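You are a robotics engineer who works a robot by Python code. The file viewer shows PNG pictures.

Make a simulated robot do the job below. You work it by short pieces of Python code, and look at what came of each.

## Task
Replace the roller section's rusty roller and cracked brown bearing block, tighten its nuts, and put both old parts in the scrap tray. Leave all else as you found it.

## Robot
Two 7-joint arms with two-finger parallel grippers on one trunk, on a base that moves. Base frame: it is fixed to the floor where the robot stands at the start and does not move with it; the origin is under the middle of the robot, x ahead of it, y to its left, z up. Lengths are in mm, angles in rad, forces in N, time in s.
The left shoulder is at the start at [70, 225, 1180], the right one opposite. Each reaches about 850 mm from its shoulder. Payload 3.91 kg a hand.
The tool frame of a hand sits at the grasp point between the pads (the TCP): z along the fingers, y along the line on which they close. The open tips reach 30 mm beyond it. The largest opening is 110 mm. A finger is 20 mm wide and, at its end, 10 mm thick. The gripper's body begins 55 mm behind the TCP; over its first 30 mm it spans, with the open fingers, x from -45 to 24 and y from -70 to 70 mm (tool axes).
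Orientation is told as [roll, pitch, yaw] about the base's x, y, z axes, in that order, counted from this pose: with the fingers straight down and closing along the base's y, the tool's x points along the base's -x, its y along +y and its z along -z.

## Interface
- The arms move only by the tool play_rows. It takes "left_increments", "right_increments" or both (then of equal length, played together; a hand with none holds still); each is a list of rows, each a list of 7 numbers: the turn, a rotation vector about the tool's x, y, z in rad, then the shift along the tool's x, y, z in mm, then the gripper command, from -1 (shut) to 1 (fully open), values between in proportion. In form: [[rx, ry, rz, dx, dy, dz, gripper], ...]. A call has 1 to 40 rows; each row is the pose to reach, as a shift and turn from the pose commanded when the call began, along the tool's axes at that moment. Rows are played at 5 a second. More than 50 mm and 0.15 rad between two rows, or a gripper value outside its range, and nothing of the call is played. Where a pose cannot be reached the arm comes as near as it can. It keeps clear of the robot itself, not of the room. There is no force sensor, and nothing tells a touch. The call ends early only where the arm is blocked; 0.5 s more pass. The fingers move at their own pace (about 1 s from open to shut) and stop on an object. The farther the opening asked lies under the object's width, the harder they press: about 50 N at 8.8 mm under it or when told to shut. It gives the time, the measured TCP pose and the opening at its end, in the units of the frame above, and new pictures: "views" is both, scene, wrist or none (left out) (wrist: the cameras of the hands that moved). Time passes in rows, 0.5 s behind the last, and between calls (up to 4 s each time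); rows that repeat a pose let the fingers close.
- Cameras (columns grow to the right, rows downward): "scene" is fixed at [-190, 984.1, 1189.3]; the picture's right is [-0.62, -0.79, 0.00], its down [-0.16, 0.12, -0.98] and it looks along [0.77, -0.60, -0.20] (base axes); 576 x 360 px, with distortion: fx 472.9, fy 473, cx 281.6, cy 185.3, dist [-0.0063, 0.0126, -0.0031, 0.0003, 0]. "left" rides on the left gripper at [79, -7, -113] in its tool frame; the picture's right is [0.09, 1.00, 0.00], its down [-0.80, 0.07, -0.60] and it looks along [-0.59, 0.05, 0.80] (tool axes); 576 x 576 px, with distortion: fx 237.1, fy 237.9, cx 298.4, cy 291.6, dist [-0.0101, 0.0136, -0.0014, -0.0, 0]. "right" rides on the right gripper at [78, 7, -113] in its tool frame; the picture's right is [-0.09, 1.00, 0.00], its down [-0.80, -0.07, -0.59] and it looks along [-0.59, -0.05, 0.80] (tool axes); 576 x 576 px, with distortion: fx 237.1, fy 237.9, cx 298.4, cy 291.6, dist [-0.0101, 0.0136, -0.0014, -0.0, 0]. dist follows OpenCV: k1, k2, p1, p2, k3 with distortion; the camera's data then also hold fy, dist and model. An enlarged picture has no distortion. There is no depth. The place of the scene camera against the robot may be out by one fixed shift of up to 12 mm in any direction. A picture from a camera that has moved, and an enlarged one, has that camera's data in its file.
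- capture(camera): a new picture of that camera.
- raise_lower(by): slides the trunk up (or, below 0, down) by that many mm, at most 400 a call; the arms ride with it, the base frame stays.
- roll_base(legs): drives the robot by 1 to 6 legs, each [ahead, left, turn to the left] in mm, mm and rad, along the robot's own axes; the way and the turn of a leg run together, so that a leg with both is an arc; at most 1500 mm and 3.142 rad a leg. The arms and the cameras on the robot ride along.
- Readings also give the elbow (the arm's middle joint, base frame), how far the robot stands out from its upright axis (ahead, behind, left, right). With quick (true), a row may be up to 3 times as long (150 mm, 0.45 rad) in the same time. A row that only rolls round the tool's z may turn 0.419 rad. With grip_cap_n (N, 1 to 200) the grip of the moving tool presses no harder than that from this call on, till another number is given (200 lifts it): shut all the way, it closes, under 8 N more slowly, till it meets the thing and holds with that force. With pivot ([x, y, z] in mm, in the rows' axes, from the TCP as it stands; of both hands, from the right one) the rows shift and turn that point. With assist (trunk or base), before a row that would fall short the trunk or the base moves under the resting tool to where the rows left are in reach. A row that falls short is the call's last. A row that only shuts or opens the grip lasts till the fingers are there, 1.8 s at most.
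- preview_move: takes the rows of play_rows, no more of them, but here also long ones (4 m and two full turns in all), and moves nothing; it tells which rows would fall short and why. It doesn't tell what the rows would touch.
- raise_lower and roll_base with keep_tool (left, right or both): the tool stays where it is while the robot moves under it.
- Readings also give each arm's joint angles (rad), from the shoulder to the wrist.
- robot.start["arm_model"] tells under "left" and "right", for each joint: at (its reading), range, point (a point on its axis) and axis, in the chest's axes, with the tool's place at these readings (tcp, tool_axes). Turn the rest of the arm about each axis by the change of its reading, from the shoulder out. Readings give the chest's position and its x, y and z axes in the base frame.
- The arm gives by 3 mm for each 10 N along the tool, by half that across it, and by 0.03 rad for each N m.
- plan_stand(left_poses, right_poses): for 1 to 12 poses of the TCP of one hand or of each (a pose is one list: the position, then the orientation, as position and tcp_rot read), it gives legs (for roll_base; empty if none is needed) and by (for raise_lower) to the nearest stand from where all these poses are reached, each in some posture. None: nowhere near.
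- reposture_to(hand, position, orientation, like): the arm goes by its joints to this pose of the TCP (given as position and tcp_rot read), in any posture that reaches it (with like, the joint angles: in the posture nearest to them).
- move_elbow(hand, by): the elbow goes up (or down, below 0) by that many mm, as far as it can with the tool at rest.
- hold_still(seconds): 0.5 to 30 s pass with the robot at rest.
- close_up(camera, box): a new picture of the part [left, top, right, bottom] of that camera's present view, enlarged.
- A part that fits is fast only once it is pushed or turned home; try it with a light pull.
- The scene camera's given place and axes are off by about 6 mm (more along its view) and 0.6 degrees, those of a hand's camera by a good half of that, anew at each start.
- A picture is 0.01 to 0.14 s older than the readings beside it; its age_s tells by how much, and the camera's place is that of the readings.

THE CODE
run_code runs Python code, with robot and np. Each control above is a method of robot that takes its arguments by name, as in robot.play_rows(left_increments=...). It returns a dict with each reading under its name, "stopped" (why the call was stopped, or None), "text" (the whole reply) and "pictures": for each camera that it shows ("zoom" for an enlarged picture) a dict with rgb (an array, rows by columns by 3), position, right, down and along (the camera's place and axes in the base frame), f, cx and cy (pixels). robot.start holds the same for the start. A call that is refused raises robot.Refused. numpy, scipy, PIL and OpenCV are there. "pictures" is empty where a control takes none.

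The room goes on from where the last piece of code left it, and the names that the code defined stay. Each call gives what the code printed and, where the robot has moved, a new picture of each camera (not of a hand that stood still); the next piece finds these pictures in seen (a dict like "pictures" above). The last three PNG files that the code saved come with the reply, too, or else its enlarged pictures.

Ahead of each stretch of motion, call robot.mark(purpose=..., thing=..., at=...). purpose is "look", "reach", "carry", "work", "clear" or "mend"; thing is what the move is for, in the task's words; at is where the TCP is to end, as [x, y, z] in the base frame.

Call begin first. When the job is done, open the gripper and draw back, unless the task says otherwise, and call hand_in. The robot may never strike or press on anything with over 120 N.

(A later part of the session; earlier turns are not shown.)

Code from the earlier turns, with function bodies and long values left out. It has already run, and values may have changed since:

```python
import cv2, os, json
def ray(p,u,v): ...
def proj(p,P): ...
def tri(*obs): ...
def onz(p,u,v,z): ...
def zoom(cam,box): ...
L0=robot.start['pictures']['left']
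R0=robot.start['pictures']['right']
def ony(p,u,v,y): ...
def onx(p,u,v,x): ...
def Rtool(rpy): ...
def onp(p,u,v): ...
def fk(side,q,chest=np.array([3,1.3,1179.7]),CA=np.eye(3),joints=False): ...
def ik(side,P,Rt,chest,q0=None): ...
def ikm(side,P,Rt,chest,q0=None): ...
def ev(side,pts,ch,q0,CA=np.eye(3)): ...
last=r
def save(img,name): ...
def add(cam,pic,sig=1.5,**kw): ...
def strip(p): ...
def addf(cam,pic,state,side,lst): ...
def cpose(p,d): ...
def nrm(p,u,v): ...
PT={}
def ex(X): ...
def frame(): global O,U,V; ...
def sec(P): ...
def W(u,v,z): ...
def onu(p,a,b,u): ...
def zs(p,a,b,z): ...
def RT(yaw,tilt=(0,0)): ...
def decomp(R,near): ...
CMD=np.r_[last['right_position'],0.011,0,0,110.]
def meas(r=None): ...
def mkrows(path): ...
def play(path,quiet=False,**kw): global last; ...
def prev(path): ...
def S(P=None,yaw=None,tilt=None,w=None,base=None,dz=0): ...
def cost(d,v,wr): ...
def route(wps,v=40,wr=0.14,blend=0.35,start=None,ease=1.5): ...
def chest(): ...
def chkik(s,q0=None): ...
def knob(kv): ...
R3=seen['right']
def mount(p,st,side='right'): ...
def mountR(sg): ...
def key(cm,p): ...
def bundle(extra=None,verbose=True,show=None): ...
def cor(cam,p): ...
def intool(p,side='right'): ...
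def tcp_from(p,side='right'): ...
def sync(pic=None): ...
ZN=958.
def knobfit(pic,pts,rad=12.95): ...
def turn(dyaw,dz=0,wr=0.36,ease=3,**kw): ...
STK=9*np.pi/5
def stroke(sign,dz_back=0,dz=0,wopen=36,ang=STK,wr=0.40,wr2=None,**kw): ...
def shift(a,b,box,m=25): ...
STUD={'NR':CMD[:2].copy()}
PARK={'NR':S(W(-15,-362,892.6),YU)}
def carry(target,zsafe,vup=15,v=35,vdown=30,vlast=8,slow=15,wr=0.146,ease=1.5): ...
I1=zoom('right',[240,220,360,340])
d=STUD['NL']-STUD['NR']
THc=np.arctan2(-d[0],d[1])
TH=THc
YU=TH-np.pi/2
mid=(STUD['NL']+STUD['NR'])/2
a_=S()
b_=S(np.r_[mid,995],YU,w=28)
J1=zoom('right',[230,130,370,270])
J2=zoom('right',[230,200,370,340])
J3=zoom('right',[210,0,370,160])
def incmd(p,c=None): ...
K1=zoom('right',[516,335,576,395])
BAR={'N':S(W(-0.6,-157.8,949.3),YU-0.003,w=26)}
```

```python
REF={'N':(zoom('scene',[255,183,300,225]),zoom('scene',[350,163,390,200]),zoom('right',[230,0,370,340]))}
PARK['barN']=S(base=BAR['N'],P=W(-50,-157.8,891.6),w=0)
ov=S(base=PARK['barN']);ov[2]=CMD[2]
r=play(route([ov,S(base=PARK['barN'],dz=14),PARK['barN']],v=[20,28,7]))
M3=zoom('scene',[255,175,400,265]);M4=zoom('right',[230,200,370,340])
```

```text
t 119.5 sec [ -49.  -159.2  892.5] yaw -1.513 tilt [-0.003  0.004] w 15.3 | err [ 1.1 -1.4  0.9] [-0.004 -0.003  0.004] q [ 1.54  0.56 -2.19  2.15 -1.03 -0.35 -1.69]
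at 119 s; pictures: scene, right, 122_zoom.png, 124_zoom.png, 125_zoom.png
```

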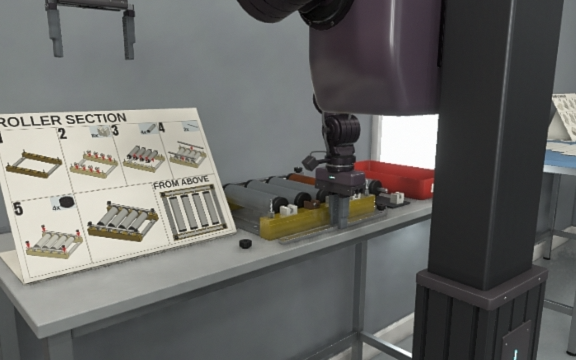

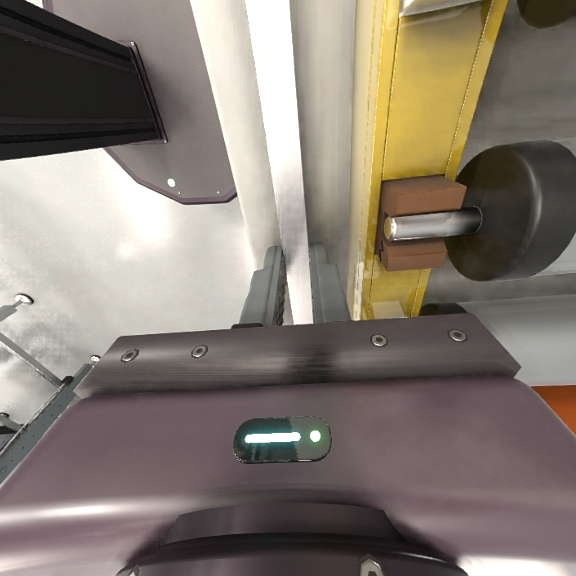

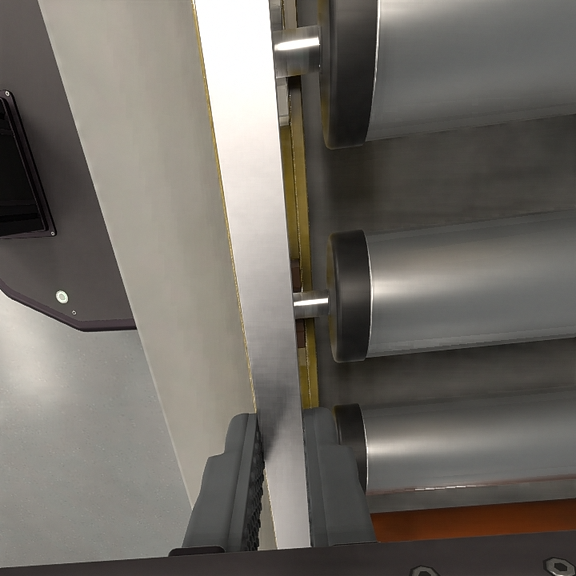

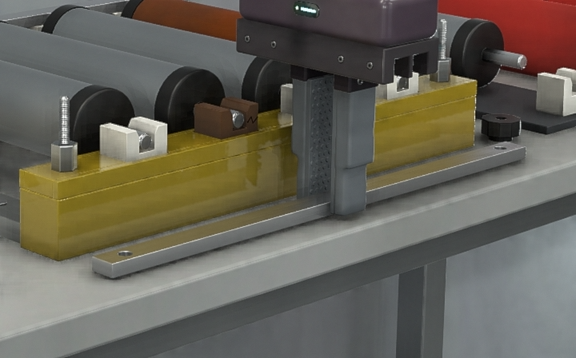

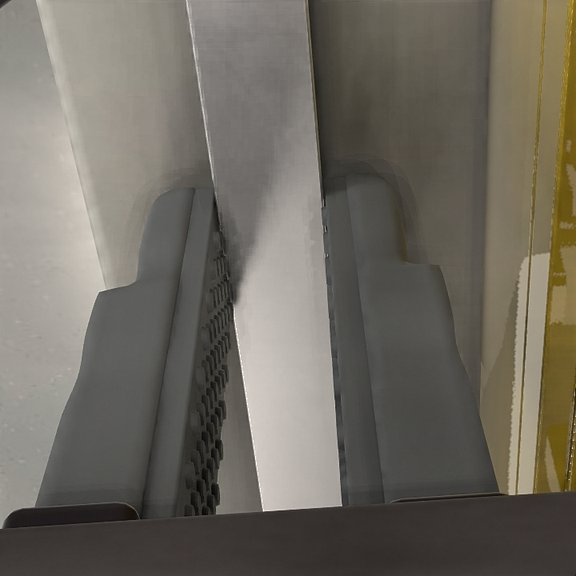

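```python
N1=zoom('right',[365,160,495,290])
def ex(X):
    a=X['NL']-X['NR'];b=X['FL']-X['FR'];c=X['FR']-X['NR']
    return np.r_[(a-b)/0.3,a@c/315/0.3,a[2]/0.7,c[2]/0.7,(X['railNL'][2]-X['railNR'][2])/.5,(X['railNLb'][2]-X['railNRb'][2])/.5,(X['mat1'][2]-X['mat2'][2])/.5,
        (X['sbFL'][2]-X['sbNL'][2])/.3,(X['sbFR'][2]-X['sbNL'][2])/.3,(X['sbNR'][2]-X['sbNL'][2])/.3,(X['sbNLb'][2]-X['mat2'][2])/.3,(X['sbFLb'][2]-X['mat2'][2])/.3]
O_keep=O.copy()
bundle(ex)
k1=cor('right',K1)
print(knob(np.array([onz(k1,*q,940.3) for q in [(270,398),(277,360),(338,311),(428,284),(510,284),(553,303),(537,347),(469,391),(384,418),(308,421)]])))
print('wall',[sec(onz(cor('right',R0),*q,0)).round(0) for q in [(262,280),(380,270),(0,318),(100,307)]])
```

```text
FL [830.8 427.4 943.6] [250.7  -0.7 943.6] [1.5 0.8 1.4]
FR [851.  112.2 943.3] [ 250.3 -316.6  943.3] [1.3 0.7 1.3]
NL [581.1 411.4 943.6] [  0.5  -0.4 943.6] [0.6 0.6 1.2]
NR [601.4  96.2 943.3] [   0.1 -316.3  943.3] [0.4 0.5 1.2]
ax1 [574.6 361.2 913.5] [ -9.3 -50.1 913.5] [0.9 0.7 1.5]
axB [579.  289.3 912.8] [  -9.6 -122.1  912.8] [1.  0.7 1.5]
axS [629.5 -19.4 895.9] [  20.7 -433.4  895.9] [0.6 0.9 1.6]
bBR [646.  457.3 864. ] [ 68.1  41.1 864. ] [1.1 0.8 1.8]
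bTR [ 794.2  469.9 1127.9] [ 216.9   44.  1127.9] [4.2 3.  2.2]
bolt1 [635.6 414.8 873.2] [ 55.   -0.5 873.2] [1.2 0.7 2.4]
mat1 [582.1 -62.3 865.7] [ -29.4 -473.2  865.7] [0.6 1.  1.5]
mat2 [576.8  17.2 865.7] [ -29.5 -393.5  865.7] [0.5 0.7 1.5]
railNL [564.1 428.  904.1] [-15.5  17.2 904.1] [0.6 0.6 1.3]
railNLb [563.9 428.7 861.8] [-15.6  18.  861.8] [0.9 0.8 1.6]
railNR [587.2  77.4 904.3] [ -15.2 -334.1  904.3] [0.5 0.6 1.3]
railNRb [586.7  78.1 861.7] [ -15.7 -333.4  861.7] [1.1 1.2 1.6]
sbFL [608.8 -10.4 891.2] [   0.6 -423.2  891.2] [0.5 0.9 1.5]
sbFLb [608.2 -10.8 865.8] [  -0.  -423.5  865.8] [0.5 0.8 1.5]
sbFR [610.4 -40.4 891.2] [   0.3 -453.2  891.2] [0.6 1.  1.6]
sbNL [587.1 -12.  891.2] [ -21.2 -423.3  891.2] [0.5 0.9 1.5]
sbNLb [586.9 -12.2 865.8] [ -21.4 -423.5  865.8] [0.5 0.8 1.5]
sbNR [588.8 -41.8 891.2] [ -21.4 -453.2  891.2] [0.6 1.  1.6]
big []
scene [-1.734  7.799 -0.628] [-8.613 -1.929 -2.743] sd [2.3   2.672 3.729]
left [-1.962 -2.844 -7.021] [-1.821 -2.467 -3.284] sd [0.507 0.786 1.068]
right [1.071 0.612 5.524] [-0.934 -2.534  3.644] sd [0.34  0.685 1.032]
finger [ 9.617 29.81   1.006]
fing [-0.2  0.3  0.2 -0.3  0.1 -0.5  0.3  0.3  0.2  0.4  0.1 -0.5  0.2 -0.2  0.9  0.2  0.3 -0.1 -0.5  0.2 -0.2  0.4 -0.2  0.1  0.4  0.  -0.7 -0.2 -0.4
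 -0. ]
left [-0.6  0.1  0.1] [-0.2 -1.  -0.3]
left [0.4 0.6 0.5] [-1.9  1.6  0.4]
right [ 0.4  0.6 -1.3] [-0.1 -0.3 -0.6]
right [ 0.2 -0.3  0. ] [ 0.5  0.3 -0. ]
right [-0.3 -0.7 -0.1] [ 0.3 -0.1 -0.1]
right [ 0.2 -0.3  0. ] [ 0.5  0.2 -0.1]
right [ 0.1  0.1 -0.1] [-0.1  0.2  0.1]
right [-0.   0.1  0.1] [-0.2 -0.4  0.2]
right [ 0.2  0.2 -0.7] [-0.  -0.1  0.1]
(array([851.491, 111.538, 940.3  ]), np.float64(12.89463112975084), np.float64(0.06415546567696576))
wall [array([ 378., -756.,    0.]), array([418., -51.,   0.]), array([  407., -2571.,     0.]), array([  421., -1867.,     0.])]
at 119 s; pictures: 127_zoom.png
```

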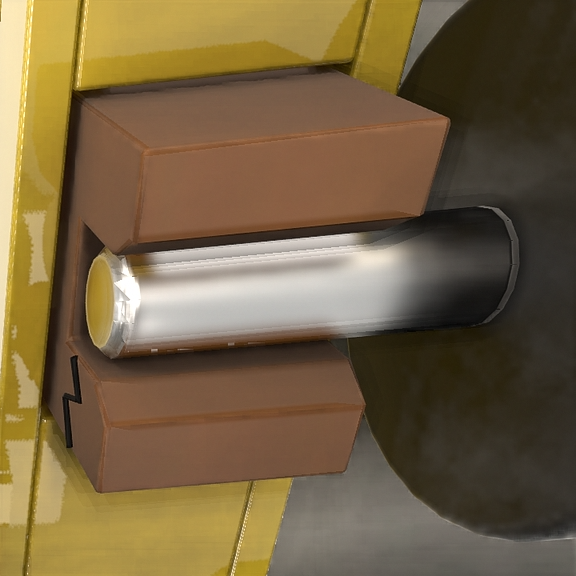

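```python
robot.mark(purpose='clear',thing='near bar',at=list(CMD[:3]+[0,0,70]))
r=play([S(w=26)]+route([S(w=26,dz=70)],start=S(w=26),v=30,ease=1),quiet=True)
PFR=W(250,-315.9,985)
robot.mark(purpose='reach',thing='far right nut',at=list(np.r_[PFR[:2],ZN]))
a_=S(yaw=CMD[3]-0.2);a_[2]=1005
b_=S(PFR+[0,0,20],0.064-7*np.pi/5,w=40)
p=route([a_,b_,S(base=b_,dz=-20)],v=[30,35,15],wr=0.146);print(len(p))
r=play(p)
G2=zoom('right',[240,200,360,320])
```

```text
23
t 127.0 sec [ 250.9 -316.2  985. ] yaw -4.333 tilt [ 0.001 -0.004] w 38.9 | err [ 0.9 -0.3  0. ] [ 0.001  0.001 -0.004] q [ 1.66  0.52 -2.    1.07 -1.25  0.25  0.2 ]
at 127 s; pictures: scene, right, 130_zoom.png
```

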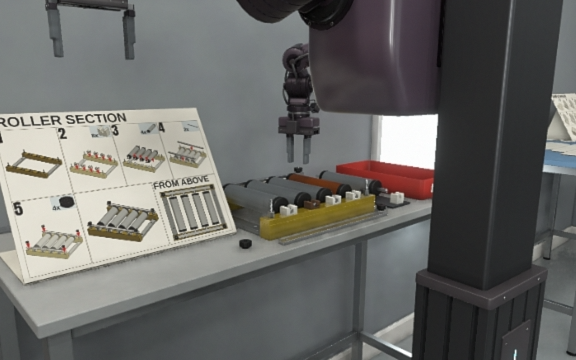

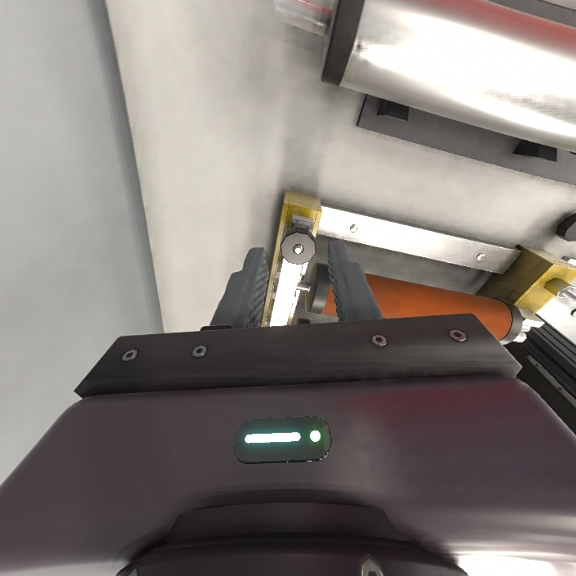

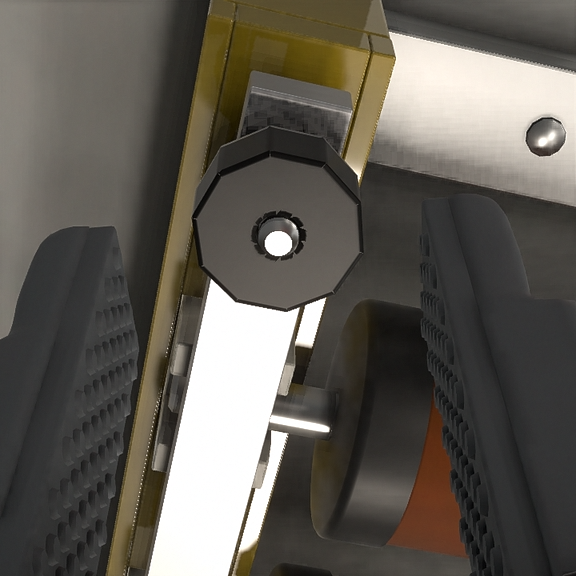

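```python
cG2=CMD.copy();G2full=seen['right'];G2b=zoom('right',[260,0,420,160])
add('right',G2,FR=(278,243))
t=onz(intool(G2),278,243,41.6);print(t)
off=RT(CMD[3])@np.r_[t[:2]-[0.2,0],0];print(off)
STUD['FR']=CMD[:2]+off[:2]
r=play(route([S(np.r_[STUD['FR'],975]),S(np.r_[STUD['FR'],ZN])],v=[12,12])+[S(np.r_[STUD['FR'],ZN],w=0)])
H0=zoom('right',[240,220,360,340]);H1=zoom('scene',[270,150,330,188])
```

```text
[-0.675  0.397 41.6  ]
[-0.692  0.666  0.   ]
t 129.1 sec [ 250.2 -316.5  960. ] yaw -4.331 tilt [ 0.001 -0.002] w 23.6 | err [ 0.9 -1.2  2. ] [ 0.003  0.001 -0.002] q [ 1.6   0.51 -2.01  1.03 -1.21  0.23  0.19]
at 129 s; pictures: scene, right, 132_zoom.png, 134_zoom.png, 135_zoom.png
```

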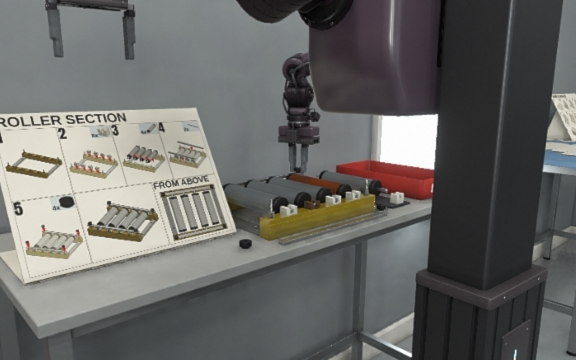

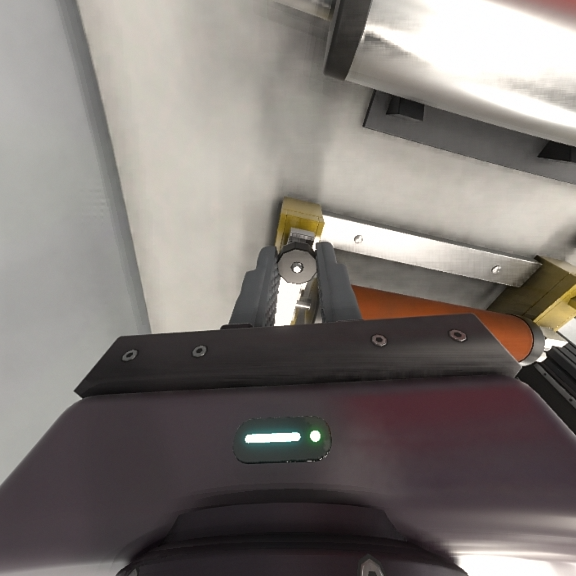

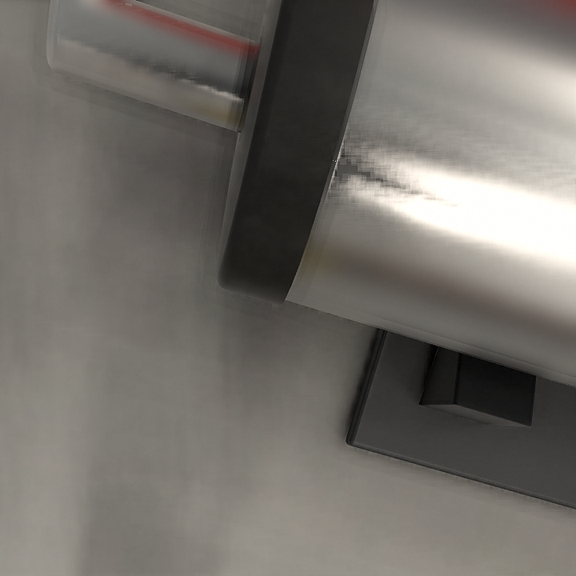

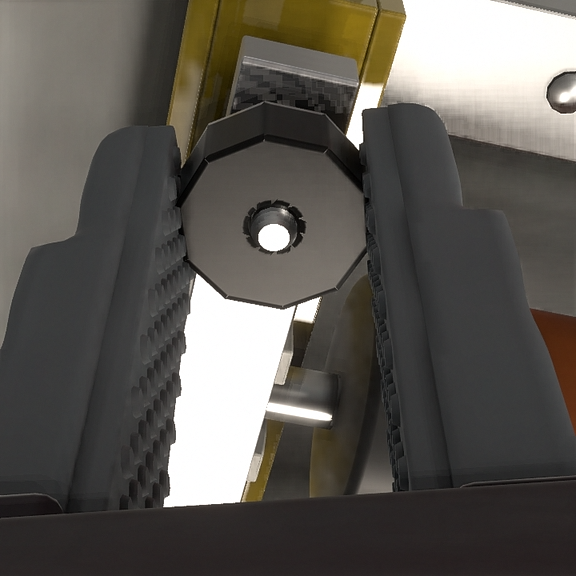

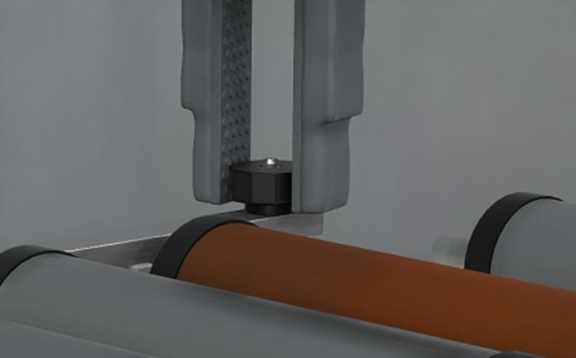

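```python
robot.mark(purpose='work',thing='far right nut',at=list(np.r_[STUD['FR'],ZN+6]))
p=route([S(yaw=CMD[3]+3.05,dz=0.5)],wr=0.33,ease=4)
r=play(p);rise=3.05/2/np.pi
for i in range(4):
    if r['stopped']: break
    if i==3: ha=zoom('scene',[270,150,330,188])
    r=stroke(+1,dz_back=ZN+rise-CMD[2],dz=1.0 if i<3 else 3.2);rise+=0.9
hb=zoom('scene',[270,150,330,188])
H2=zoom('right',[240,220,360,340])
print(shift(ha,hb,(250,160,290,195)))
```

```text
t 132.2 sec [ 250.1 -316.1  960.4] yaw -1.284 tilt [-0.003  0.   ] w 22.9 | err [ 0.8 -0.8  1.9] [ 0.    -0.003  0.   ] q [ 1.72  0.45 -2.29  1.1  -1.03  0.4  -2.7 ]
t 140.9 sec [ 250.2 -317.   961. ] yaw -1.279 tilt [-0.    -0.002] w 24.2 | err [ 0.9 -1.7  1.5] [ 0.005 -0.    -0.002] q [ 1.74  0.45 -2.29  1.11 -1.03  0.4  -2.7 ]
t 149.7 sec [ 250.3 -317.1  961.5] yaw -1.281 tilt [0.001 0.001] w 24.5 | err [ 1.1 -1.8  1.1] [0.003 0.001 0.001] q [ 1.74  0.45 -2.3   1.12 -1.02  0.42 -2.7 ]
t 158.7 sec [ 249.3 -315.1  961.8] yaw -1.283 tilt [-0.001 -0.001] w 24.1 | err [-0.1  0.1  0.5] [ 0.001 -0.001 -0.001] q [ 1.73  0.45 -2.3   1.11 -1.02  0.41 -2.7 ]
t 167.5 sec [ 249.2 -315.2  965.4] yaw -1.281 tilt [-0.001 -0.001] w 23.5 | err [-0.2 -0.   1. ] [ 0.003 -0.001 -0.001] q [ 1.76  0.45 -2.31  1.13 -1.02  0.42 -2.69]
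(-0.56, -6.8, 0.97)
at 167 s; pictures: scene, right, 141_zoom.png, 143_zoom.png, 144_zoom.png
```

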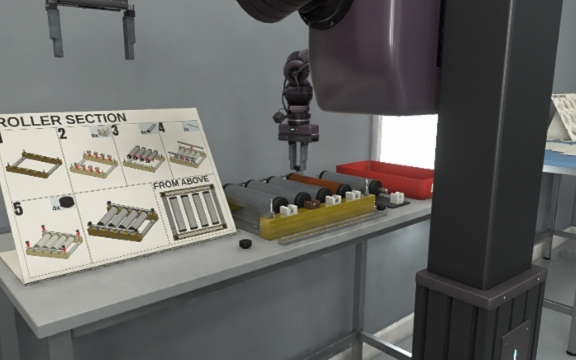

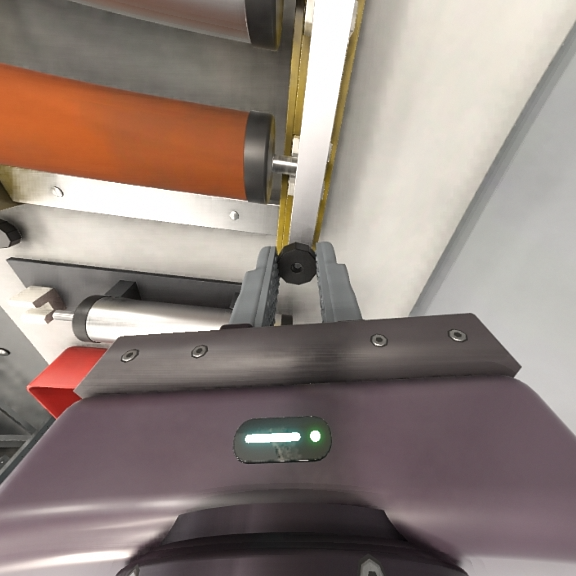

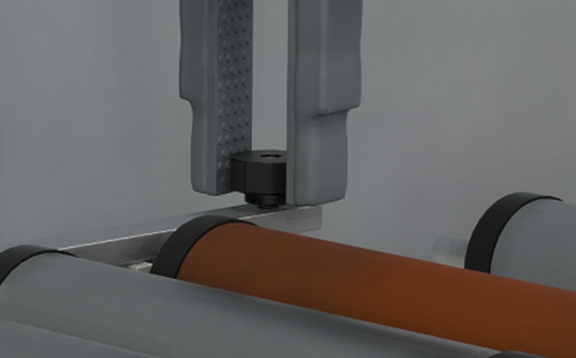

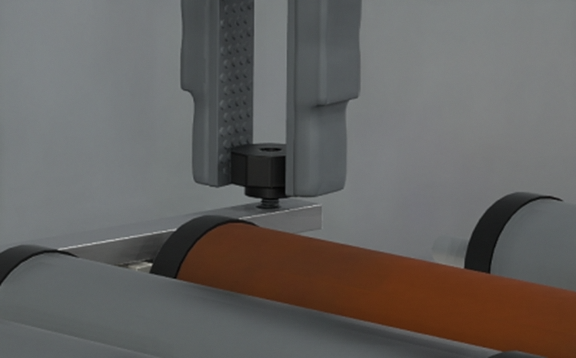

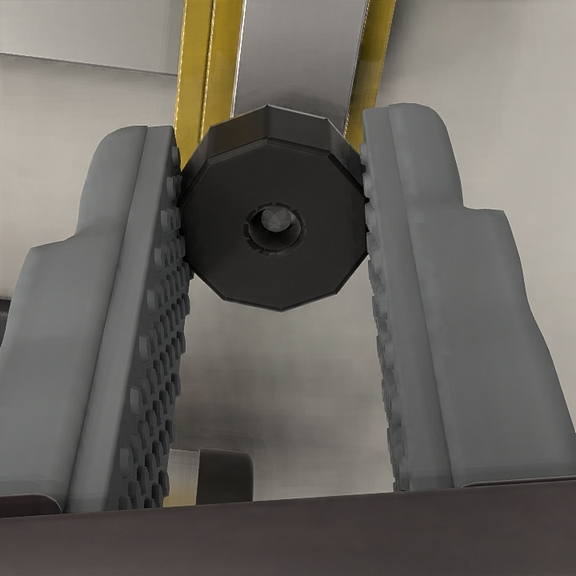

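```python
cFRv=CMD.copy();P1=zoom('right',[220,90,340,210]);P2=zoom('right',[0,230,160,390])
PARK['FR']=S(W(220,-364,892.8),YU+0.1)
robot.mark(purpose='carry',thing='far right nut',at=list(PARK['FR'][:3]))
r=play(carry(PARK['FR'],990,v=25))
I1=zoom('right',[240,220,360,340]);I2=zoom('scene',[270,90,360,190])
```

```text
t 170.0 sec [ 220.2 -364.6  894.4] yaw -1.409 tilt [0. 0.] w 23.2 | err [ 0.2 -0.6  1.6] [-0.003  0.     0.   ] q [ 1.6   0.56 -2.29  1.1  -0.93  0.31 -2.66]
at 170 s; pictures: scene, right, 147_zoom.png, 149_zoom.png, 150_zoom.png
```

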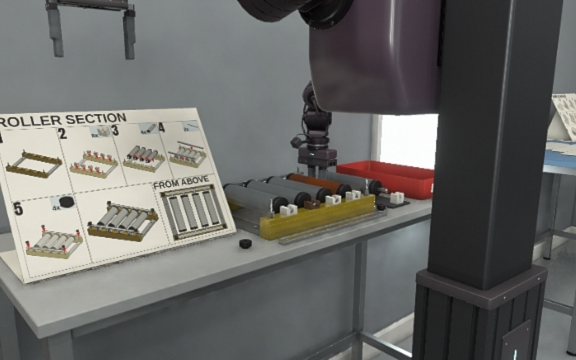

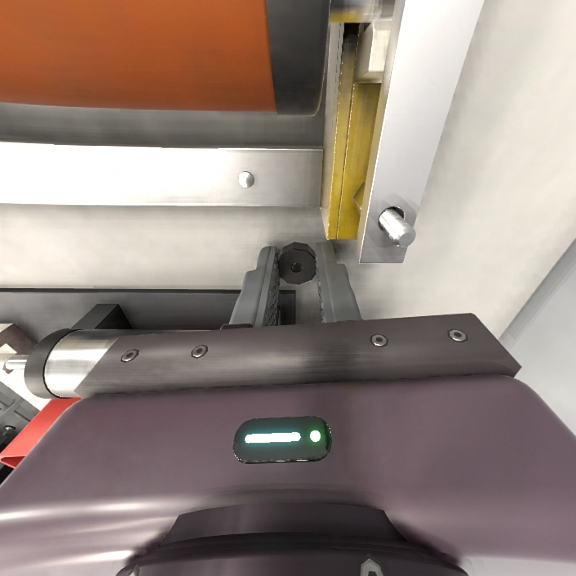

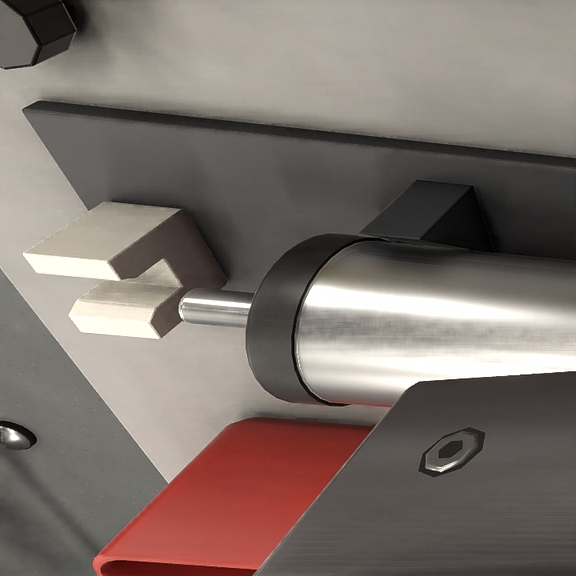

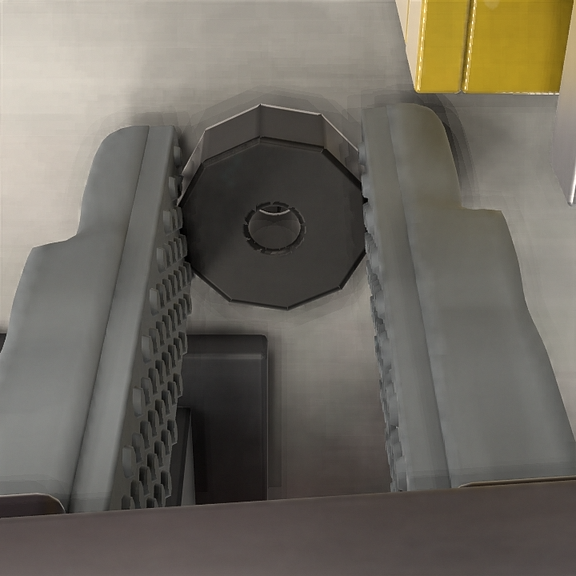

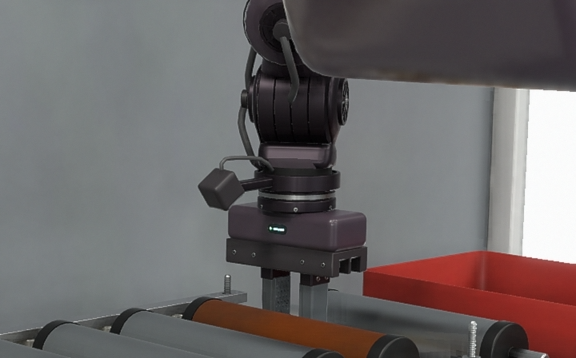

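```python
I1fr=I1;cFRp=CMD.copy()
def box(x0,x1,y,z0,z1):
    c=[(x,yy,z) for z in (z0,z1) for x,yy in ((x0,-y),(x1,-y),(x1,y),(x0,y))]
    e=[(0,1),(1,2),(2,3),(3,0),(4,5),(5,6),(6,7),(7,4),(0,4),(1,5),(2,6),(3,7)]
    return [(np.array(c[i],float),np.array(c[j],float)) for i,j in e]
def circ(r_,z,cx=0,cy=0,n=24):
    a=np.linspace(0,2*np.pi,n+1);P=np.c_[cx+r_*np.cos(a),cy+r_*np.sin(a),np.full(n+1,z)]
    return list(zip(P[:-1],P[1:]))
def overlay(pic,cam,segs,name,k=2,col=(0,255,0)):
    im=cv2.resize(np.ascontiguousarray(pic['rgb']),None,fx=k,fy=k,interpolation=cv2.INTER_CUBIC)
    for a,b in segs:
        q=(proj(cam,[a,b])+0.5)*k-0.5
        if np.abs(q).max()<1e4: cv2.line(im,tuple(int(x) for x in np.round(q[0]*16)),tuple(int(x) for x in np.round(q[1]*16)),col,1,cv2.LINE_AA,4)
    save(im,name)
def towrld(segs,c):
    R_=RT(c[3],c[4:6]);return [(c[:3]+R_@a,c[:3]+R_@b) for a,b in segs]
Q1=zoom('scene',[290,125,350,180])
segs=box(-24,24,66,-55,-78)+box(-24,24,66,-80,-104)+circ(33,-140)
overlay(Q1,cor('scene',Q1),towrld(segs,meas()),'ov1.png')
t=intool(R3)
print('rail front corners, x=24:',[ (lambda o,r_: (o+r_*(24-o[0])/r_[0]).round(1))(*ray(t,*q)) for q in [(118,336),(74,392),(470,313),(521,371)]])
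print('purple',[ (lambda o,r_: (o+r_*(24-o[0])/r_[0]).round(1))(*ray(t,*q)) for q in [(80,398),(0,490),(515,378),(575,430)]])
tl=intool(L0,'left');print('purple left',[ (lambda o,r_: (o+r_*(24-o[0])/r_[0]).round(1))(*ray(tl,*q)) for q in [(57,485),(556,500),(125,377),(488,395)]])
```

```text
rail front corners, x=24: [array([ 24. , -54.6, -56.6]), array([ 24. , -53.8, -75.5]), array([ 24. ,  53.3, -56.7]), array([ 24. ,  53.3, -76.3])]
purple [array([ 24. , -50.9, -77.2]), array([ 24. , -51.7, -94.1]), array([ 24. ,  50.9, -77.9]), array([ 24. ,  53.3, -88.4])]
purple left [array([  24. ,  -50.2, -101.8]), array([  24. ,   50.5, -101.4]), array([ 24. , -51.4, -79. ]), array([ 24. ,  51.9, -78.5])]
at 170 s; pictures: ov1.png
```

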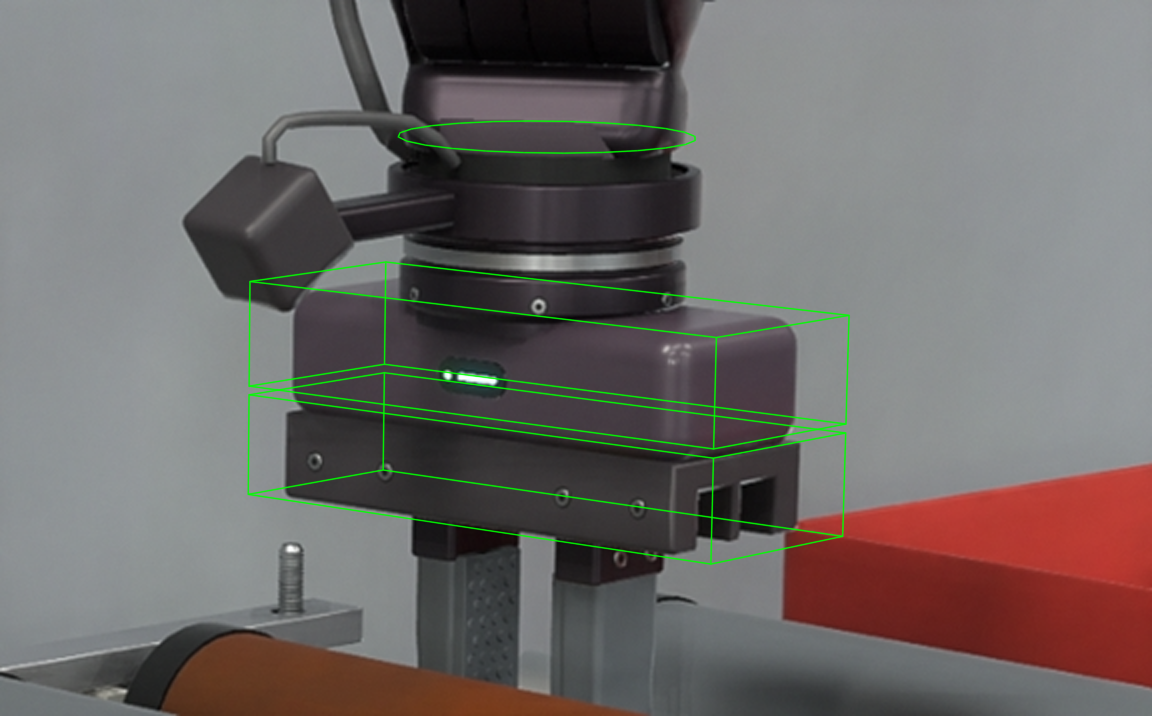

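```python
PFL=W(250,-0.5,985);yF=TH-2*np.pi
s0=S(w=36);s1=S(base=s0,dz=70)
a_=S(base=s1,yaw=CMD[3]-0.3);a_[2]=1005
m_=S(W(245,-90,1005),-5.3,w=40)
b_=S(PFL+[0,0,15],yF,w=40)
c_=S(PFL,yF,w=40)
d_=S(base=c_);d_[2]=ZN
e_=S(base=d_,yaw=yF+7*np.pi/5)
r=prev([s1,a_,S(W(235,-250,1005),-3.3),m_,b_,c_,d_,S(base=d_,yaw=yF+2.2),e_])
for s in (b_,d_,e_,S(base=e_,dz=32)): print(chkik(s))
print(last['chest position'],last['trunk travel left (down, up)'])
```

```text
every row is in reach
(array([ 1.67, -0.31, -2.27,  0.67, -1.15,  0.62,  2.6 ]), np.float64(0.1), np.float64(0.09))
(array([ 1.55, -0.35, -2.3 ,  0.55, -1.13,  0.59,  2.56]), np.float64(0.1), np.float64(0.05))
(array([ 1.55, -0.35, -2.3 ,  0.55, -1.13,  0.59, -1.84]), np.float64(0.1), np.float64(0.05))
(array([ 1.64, -0.32, -2.27,  0.65, -1.15,  0.6 , -1.81]), np.float64(0.1), np.float64(0.09))
[249.7, 370.2, 1318.7] [-814.0, 126.0]
at 170 s; pictures: scene
```

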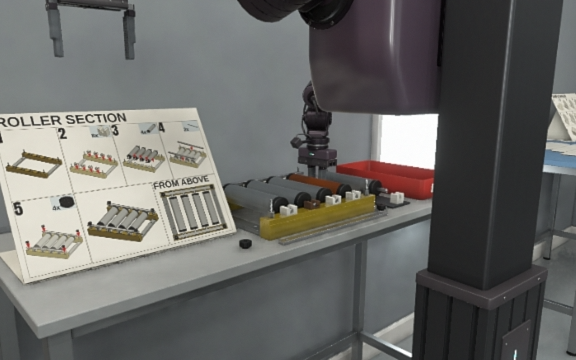

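```python
robot.mark(purpose='clear',thing='far right nut',at=list(CMD[:3]+[0,0,70]))
r=play([s0]+route([s1],start=s0,v=30,ease=1),quiet=True)
robot.mark(purpose='reach',thing='far left nut',at=list(np.r_[PFL[:2],ZN]))
n_=S(W(250,-42,995),yF,w=40)
p=route([a_,n_],v=[30,35],wr=0.146);print(len(p))
r=play(p)
G3=zoom('right',[250,190,430,370]);G4=zoom('left',[0,160,180,340]);G5=zoom('scene',[170,70,290,200])
```

```text
35
t 180.3 sec [250.1 -42.9 994.8] yaw -6.222 tilt [-0.003  0.001] w 40.4 | err [ 0.2 -0.9 -0.2] [-0.004 -0.003  0.001] q [ 1.6  -0.13 -1.95  0.74 -1.33  0.29  2.42]
at 180 s; pictures: scene, right, 157_zoom.png, 158_zoom.png, 159_zoom.png
```

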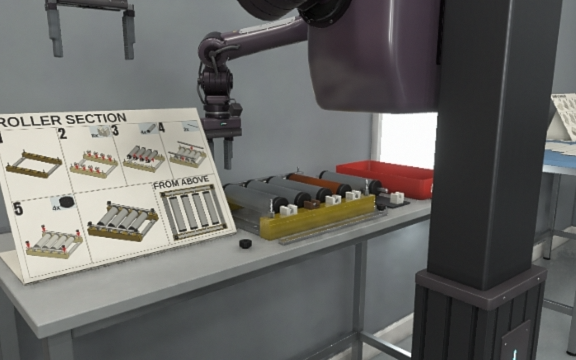

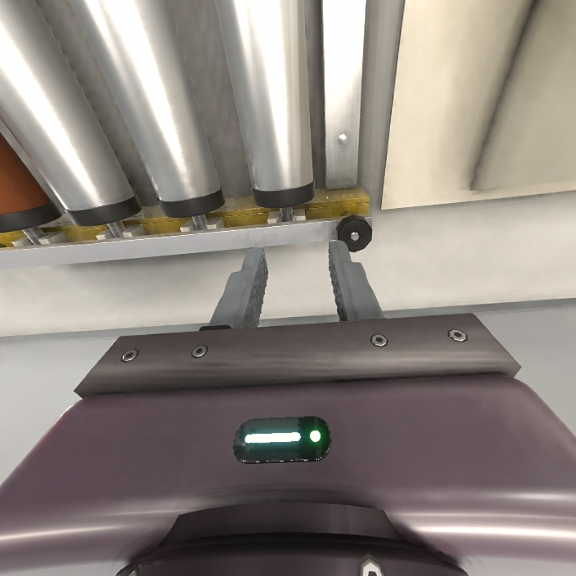

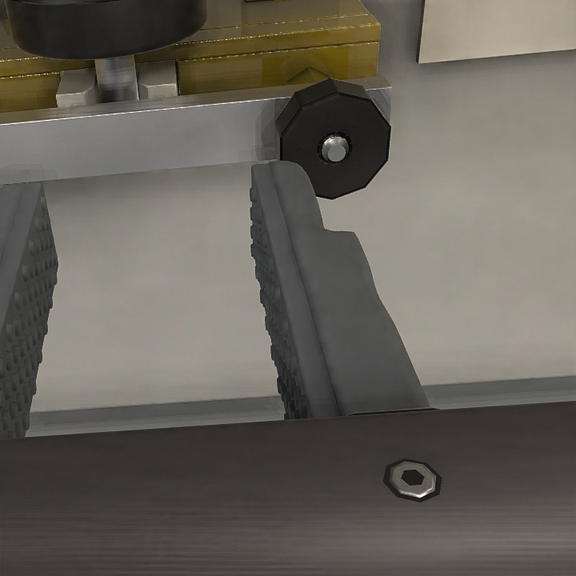

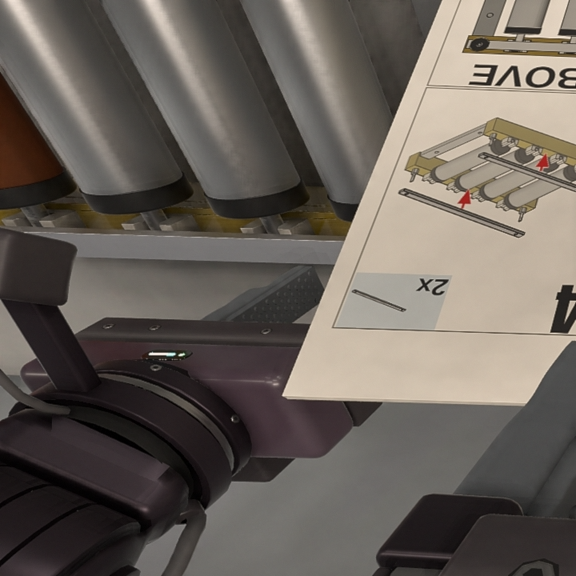

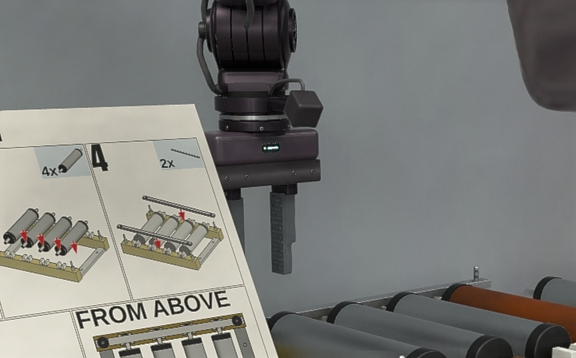

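```python
cG3=CMD.copy();G3full=seen['right']
add('right',G3,FL=(335,151));add('left',G4,bTR=(283,397));add('scene',G5,bTR=(194,104))
bundle(ex,verbose=False,show=['FL','FR','bTR','bBR','NL','NR'])
g3=incmd(G3)
print('FL in cmd frame',zs(g3,335,151,943.3))
print(knob(np.array([onz(g3,*q,941) for q in [(335,94),(367,101),(389,125),(388,158),(365,187),(332,198),(281,136),(303,107)]])))
kv=np.array([onz(g3,*q,941) for q in [(335,94),(367,101),(389,125),(388,158),(365,187),(332,198),(281,136),(303,107)]])-onz(g3,335,151,943.3)
print('angle',np.angle(np.exp(10j*np.arctan2(kv[:,1],kv[:,0])).mean())/10)
print('base plate edge',[zs(g3,*q,863).round(1) for q in [(419,63),(424,0)]])
A_,B_=PT['bBR'],PT['bTR']
brd=np.array([A_+(B_-A_)*t+V*s+U*k for t in np.linspace(.4,1,60) for s in np.linspace(0,120,25) for k in (0,4)])
def clear(c):
    q=(brd-c[:3])@RT(c[3],c[4:6])
    def bx(lo,hi): return np.linalg.norm(np.maximum(0,np.maximum(np.array(lo)-q,q-np.array(hi))),axis=1).min()
    def cy(r_,z0,z1): return np.hypot(np.maximum(0,np.hypot(q[:,0],q[:,1])-r_),np.maximum(0,np.maximum(z0-q[:,2],q[:,2]-z1))).min()
    return dict(body=bx([-25,-56,-104],[25,56,-55]),back=bx([-46,-25,-104],[0,25,-55]),flange=cy(37,-150,-104),wrist=cy(46,-235,-150),cam=bx([35,-13,-152],[118,28,-103]))
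for y in np.linspace(yF,yF+7*np.pi/5,10):
    print(round(y,2),[{k:round(v) for k,v in clear(S(np.r_[PFL[:2],z],y)).items()} for z in (958,990)])
```

```text
FL [830.6 427.9 943.7] [250.5  -0.2 943.7] [0.6 0.6 1.3]
FR [850.9 112.2 943.2] [ 250.2 -316.5  943.2] [0.5 0.5 1.2]
NL [581.  411.6 943.5] [  0.4  -0.2 943.5] [0.5 0.5 1.2]
NR [601.4  96.1 943.1] [   0.1 -316.4  943.1] [0.4 0.4 1.1]
bBR [645.9 457.4 864.1] [ 68.1  41.3 864.1] [1.  0.7 1.8]
bTR [ 794.6  468.  1127. ] [ 217.1   42.1 1127. ] [1.9 1.8 1.8]
big []
FL in cmd frame [248.902  -0.337 943.3  ]
(array([827.308, 430.208, 941.   ]), np.float64(12.201378057341977), np.float64(-0.2498062944254526))
angle 0.07767364300669873
base plate edge [array([258.4,  41.6, 863. ]), array([239.5,  40.9, 863. ])]
-6.22 [{'body': 35, 'back': 60, 'flange': 20, 'wrist': 5, 'cam': 14}, {'body': 20, 'back': 45, 'flange': 14, 'wrist': 14, 'cam': 15}]
-5.73 [{'body': 16, 'back': 51, 'flange': 20, 'wrist': 5, 'cam': 34}, {'body': 4, 'back': 37, 'flange': 14, 'wrist': 14, 'cam': 34}]
-5.24 [{'body': 20, 'back': 48, 'flange': 20, 'wrist': 5, 'cam': 56}, {'body': 7, 'back': 35, 'flange': 14, 'wrist': 14, 'cam': 56}]
-4.75 [{'body': 16, 'back': 39, 'flange': 20, 'wrist': 5, 'cam': 75}, {'body': 12, 'back': 23, 'flange': 14, 'wrist': 14, 'cam': 74}]
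-4.26 [{'body': 38, 'back': 24, 'flange': 20, 'wrist': 5, 'cam': 87}, {'body': 32, 'back': 11, 'flange': 14, 'wrist': 14, 'cam': 85}]
-3.77 [{'body': 48, 'back': 29, 'flange': 20, 'wrist': 5, 'cam': 86}, {'body': 36, 'back': 16, 'flange': 14, 'wrist': 14, 'cam': 85}]
-3.29 [{'body': 42, 'back': 24, 'flange': 20, 'wrist': 5, 'cam': 77}, {'body': 27, 'back': 11, 'flange': 14, 'wrist': 14, 'cam': 76}]
-2.8 [{'body': 23, 'back': 34, 'flange': 20, 'wrist': 5, 'cam': 65}, {'body': 7, 'back': 29, 'flange': 14, 'wrist': 14, 'cam': 62}]
-2.31 [{'body': 19, 'back': 48, 'flange': 20, 'wrist': 5, 'cam': 49}, {'body': 7, 'back': 36, 'flange': 14, 'wrist': 14, 'cam': 46}]
-1.82 [{'body': 17, 'back': 50, 'flange': 20, 'wrist': 5, 'cam': 33}, {'body': 2, 'back': 41, 'flange': 14, 'wrist': 14, 'cam': 28}]
at 180 s; pictures: none, as the robot has not moved
```

```python
STUD['FL']=W(249.2,-0.2,0)[:2]
r=play(route([S(np.r_[STUD['FL'],982]),S(np.r_[STUD['FL'],970]),S(np.r_[STUD['FL'],ZN])],v=[18,12,10]))
H0=zoom('right',[240,220,360,340]);H3=zoom('left',[0,200,140,340]);H1=zoom('scene',[160,70,260,170])
print(fk('right',last['right_joint angles'],chest(),joints=True)[2].round(0))
```

```text
t 182.8 sec [251.6  -0.6 958. ] yaw -6.222 tilt [-0.004  0.001] w 40.4 | err [ 2.4 -0.2  0. ] [-0.004 -0.004  0.001] q [ 1.52 -0.34 -2.13  0.48 -1.25  0.45  2.43]
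[[ 314.  216. 1316.]
 [ 314.  146. 1316.]
 [ 399.  176. 1312.]
 [ 590.  263. 1291.]
 [ 802.  442. 1221.]
 [ 828.  421. 1153.]
 [ 828.  421. 1098.]]
at 183 s; pictures: scene, right, 162_zoom.png, 163_zoom.png, 164_zoom.png
```

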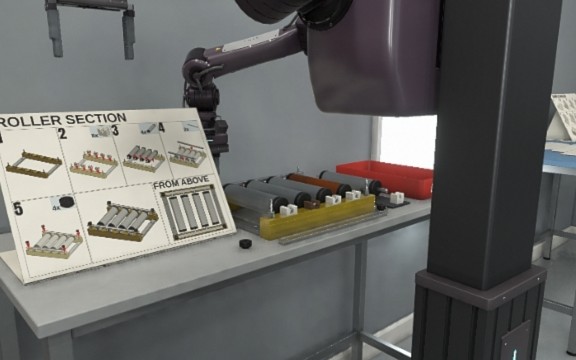

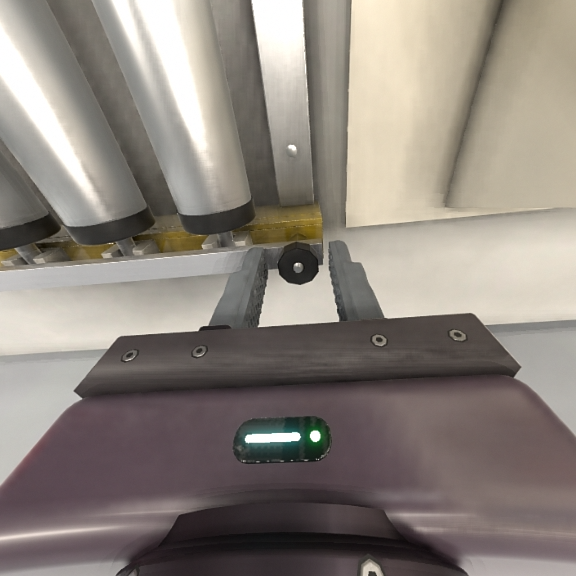

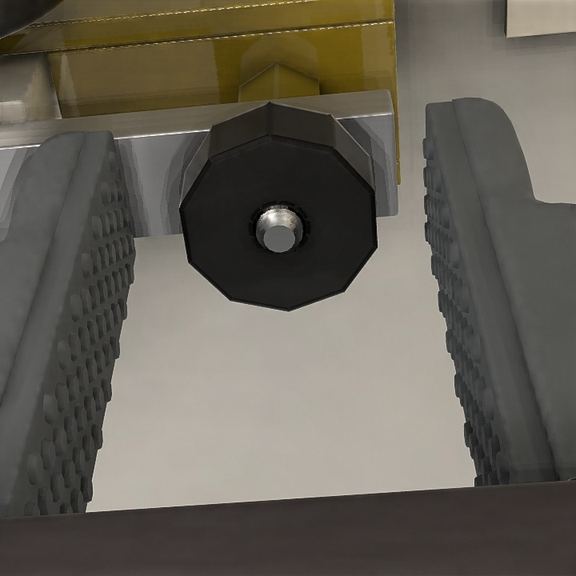

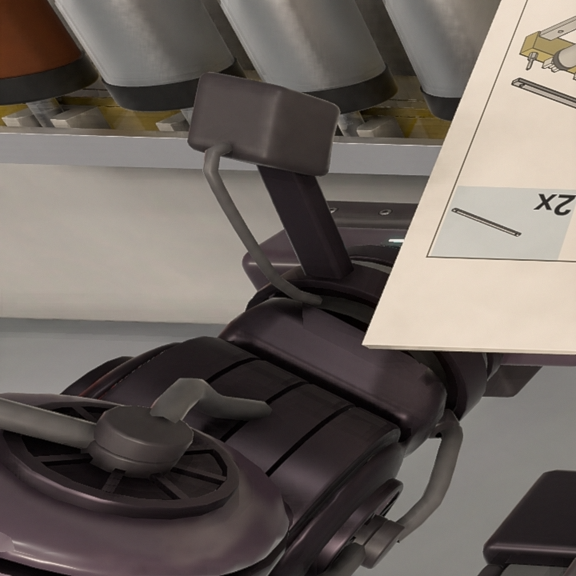

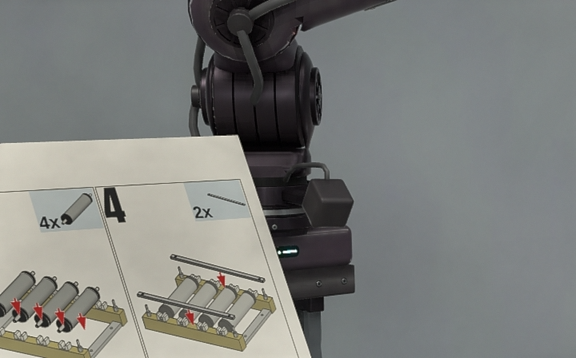

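```python
STUD['FL']=W(248.6,0.2,0)[:2];A7=7*np.pi/5
robot.mark(purpose='work',thing='far left nut',at=list(np.r_[STUD['FL'],ZN+6]))
g0=S(np.r_[STUD['FL'],ZN],w=0)
p=[g0,g0,g0]+route([S(base=g0,yaw=g0[3]+A7,dz=0.7)],start=g0,wr=0.33,ease=4)
r=play([g0]);r=play(p[3:]);rise=0.7
bd=zoom('scene',[160,70,260,170]);print('board shift',shift(H1,bd,(60,150,230,330)))
H2=zoom('right',[240,220,360,340]);H3=zoom('left',[0,200,140,340])
```

```text
t 183.6 sec [249.3  -1.  957.9] yaw -6.216 tilt [0. 0.] w 24.9 | err [ 0.8 -1.2 -0.1] [0.002 0.    0.   ] q [ 1.52 -0.32 -2.1   0.52 -1.25  0.42  2.44]
t 187.5 sec [250.5   2.2 959.2] yaw -1.818 tilt [ 0.004 -0.004] w 24.9 | err [1.8 2.1 0.5] [ 0.002  0.004 -0.004] q [ 1.63 -0.31 -2.33  0.7  -1.04  0.6  -1.73]
board shift (0.0, -0.0, 1.0)
at 187 s; pictures: scene, right, 168_zoom.png, 169_zoom.png, 170_zoom.png
```

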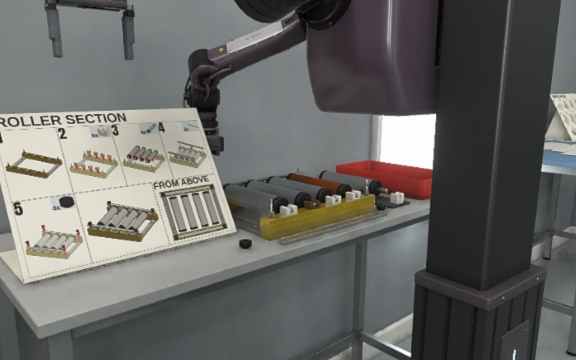

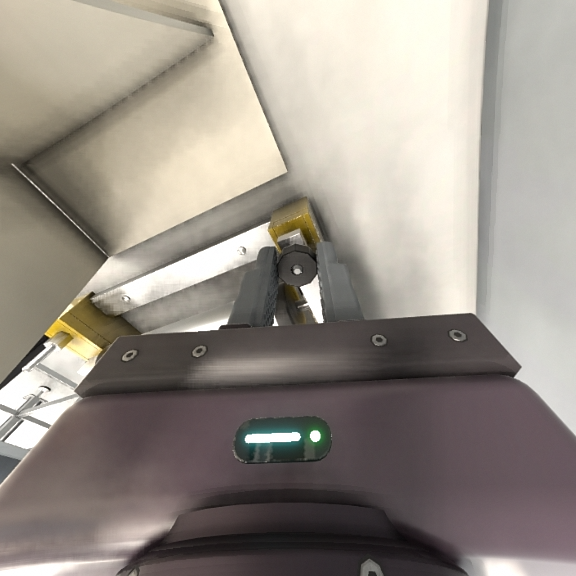

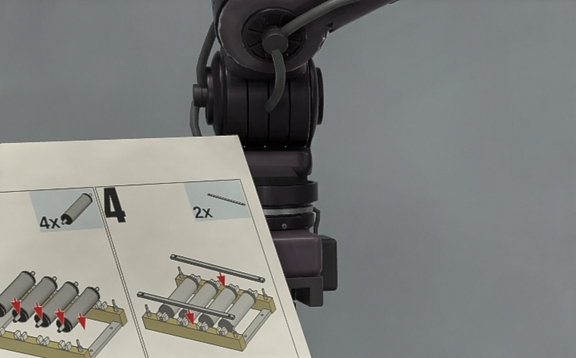

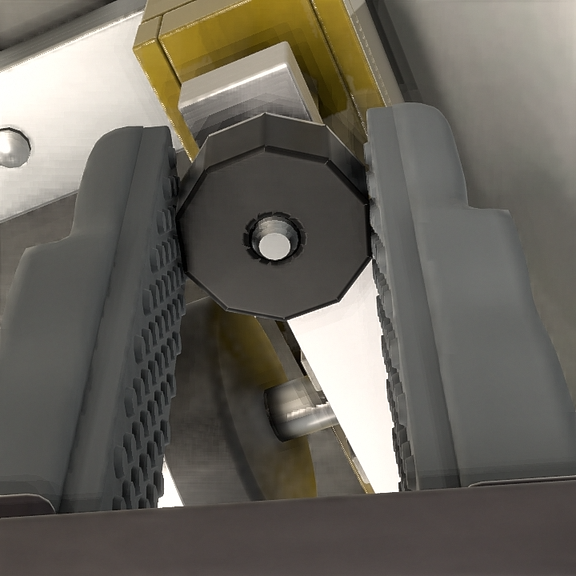

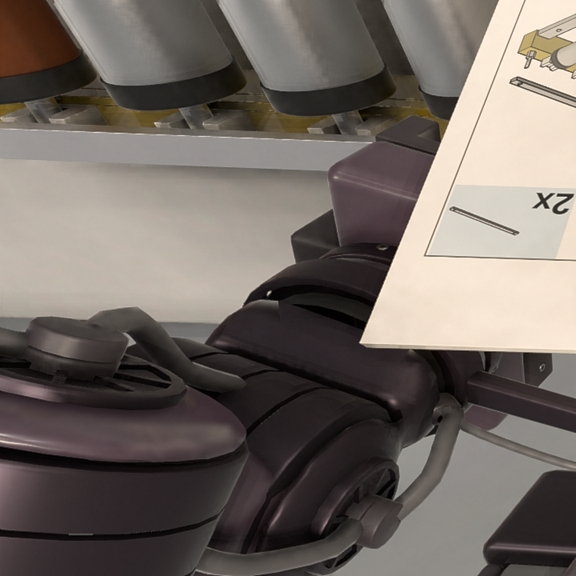

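```python
def stroke(sign,dz_back=0,dz=0,wopen=36,ang=STK,fwd=None,wr=0.40,wr2=None,xy=None,**kw):
    """let go, roll back, grip, turn (sign +1 loosens)"""
    s0=S(w=wopen);p=[s0]
    s1=S(base=s0,yaw=s0[3]-sign*ang,dz=dz_back)
    if xy is not None: s1[:2]=xy
    p+=route([s1],start=s0,wr=wr,ease=2)
    s2=S(base=s1,w=0);p+=[s2]
    s3=S(base=s2,yaw=s2[3]+sign*(fwd or ang),dz=dz);p+=route([s3],start=s2,wr=wr2 or wr,ease=2.5)
    return play(p,**kw)
STUD['FL']=W(249.4,0.1,0)[:2]
for i in range(5):
    if i<4: r=stroke(+1,dz_back=ZN+rise-CMD[2],dz=0.8,ang=A7,xy=STUD['FL']);rise+=0.7
    else:
        ha=zoom('right',[240,220,360,340])
        r=stroke(+1,dz_back=ZN+rise-CMD[2],dz=3.2,ang=A7,fwd=6*np.pi/5,xy=STUD['FL']);rise+=0.6
    if r['stopped']: break
bd=zoom('scene',[160,70,260,170]);print('board shift',shift(H1,bd,(60,150,230,330)))
H2=zoom('right',[240,220,360,340])
```

```text
t 195.0 sec [250.    1.5 960.4] yaw -1.817 tilt [ 0.003 -0.002] w 22.8 | err [0.5 1.5 0.9] [ 0.003  0.003 -0.002] q [ 1.62 -0.31 -2.34  0.7  -1.03  0.61 -1.73]
t 202.6 sec [249.6   0.2 960.5] yaw -1.811 tilt [ 0.004 -0.001] w 24.7 | err [0.2 0.2 0.3] [ 0.009  0.004 -0.001] q [ 1.64 -0.31 -2.36  0.72 -1.01  0.62 -1.7 ]
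t 209.9 sec [251.1   0.3 963.7] yaw -1.816 tilt [0.004 0.001] w 23.3 | err [1.7 0.4 2.8] [0.004 0.004 0.001] q [ 1.63 -0.3  -2.31  0.69 -1.06  0.6  -1.74]
t 217.2 sec [251.1   0.  961.9] yaw -1.821 tilt [ 0.003 -0.003] w 24.5 | err [1.7 0.1 0.3] [-0.001  0.003 -0.003] q [ 1.62 -0.31 -2.33  0.69 -1.04  0.6  -1.73]
t 224.3 sec [250.9   0.7 964.6] yaw -2.448 tilt [ 0.002 -0.005] w 23.7 | err [ 1.5  0.7 -0.1] [ 0.     0.002 -0.005] q [ 1.63 -0.3  -2.31  0.7  -1.06  0.58 -1.11]
board shift (0.0, -0.0, 1.0)
at 224 s; pictures: scene, right, 176_zoom.png, 178_zoom.png, 179_zoom.png
```

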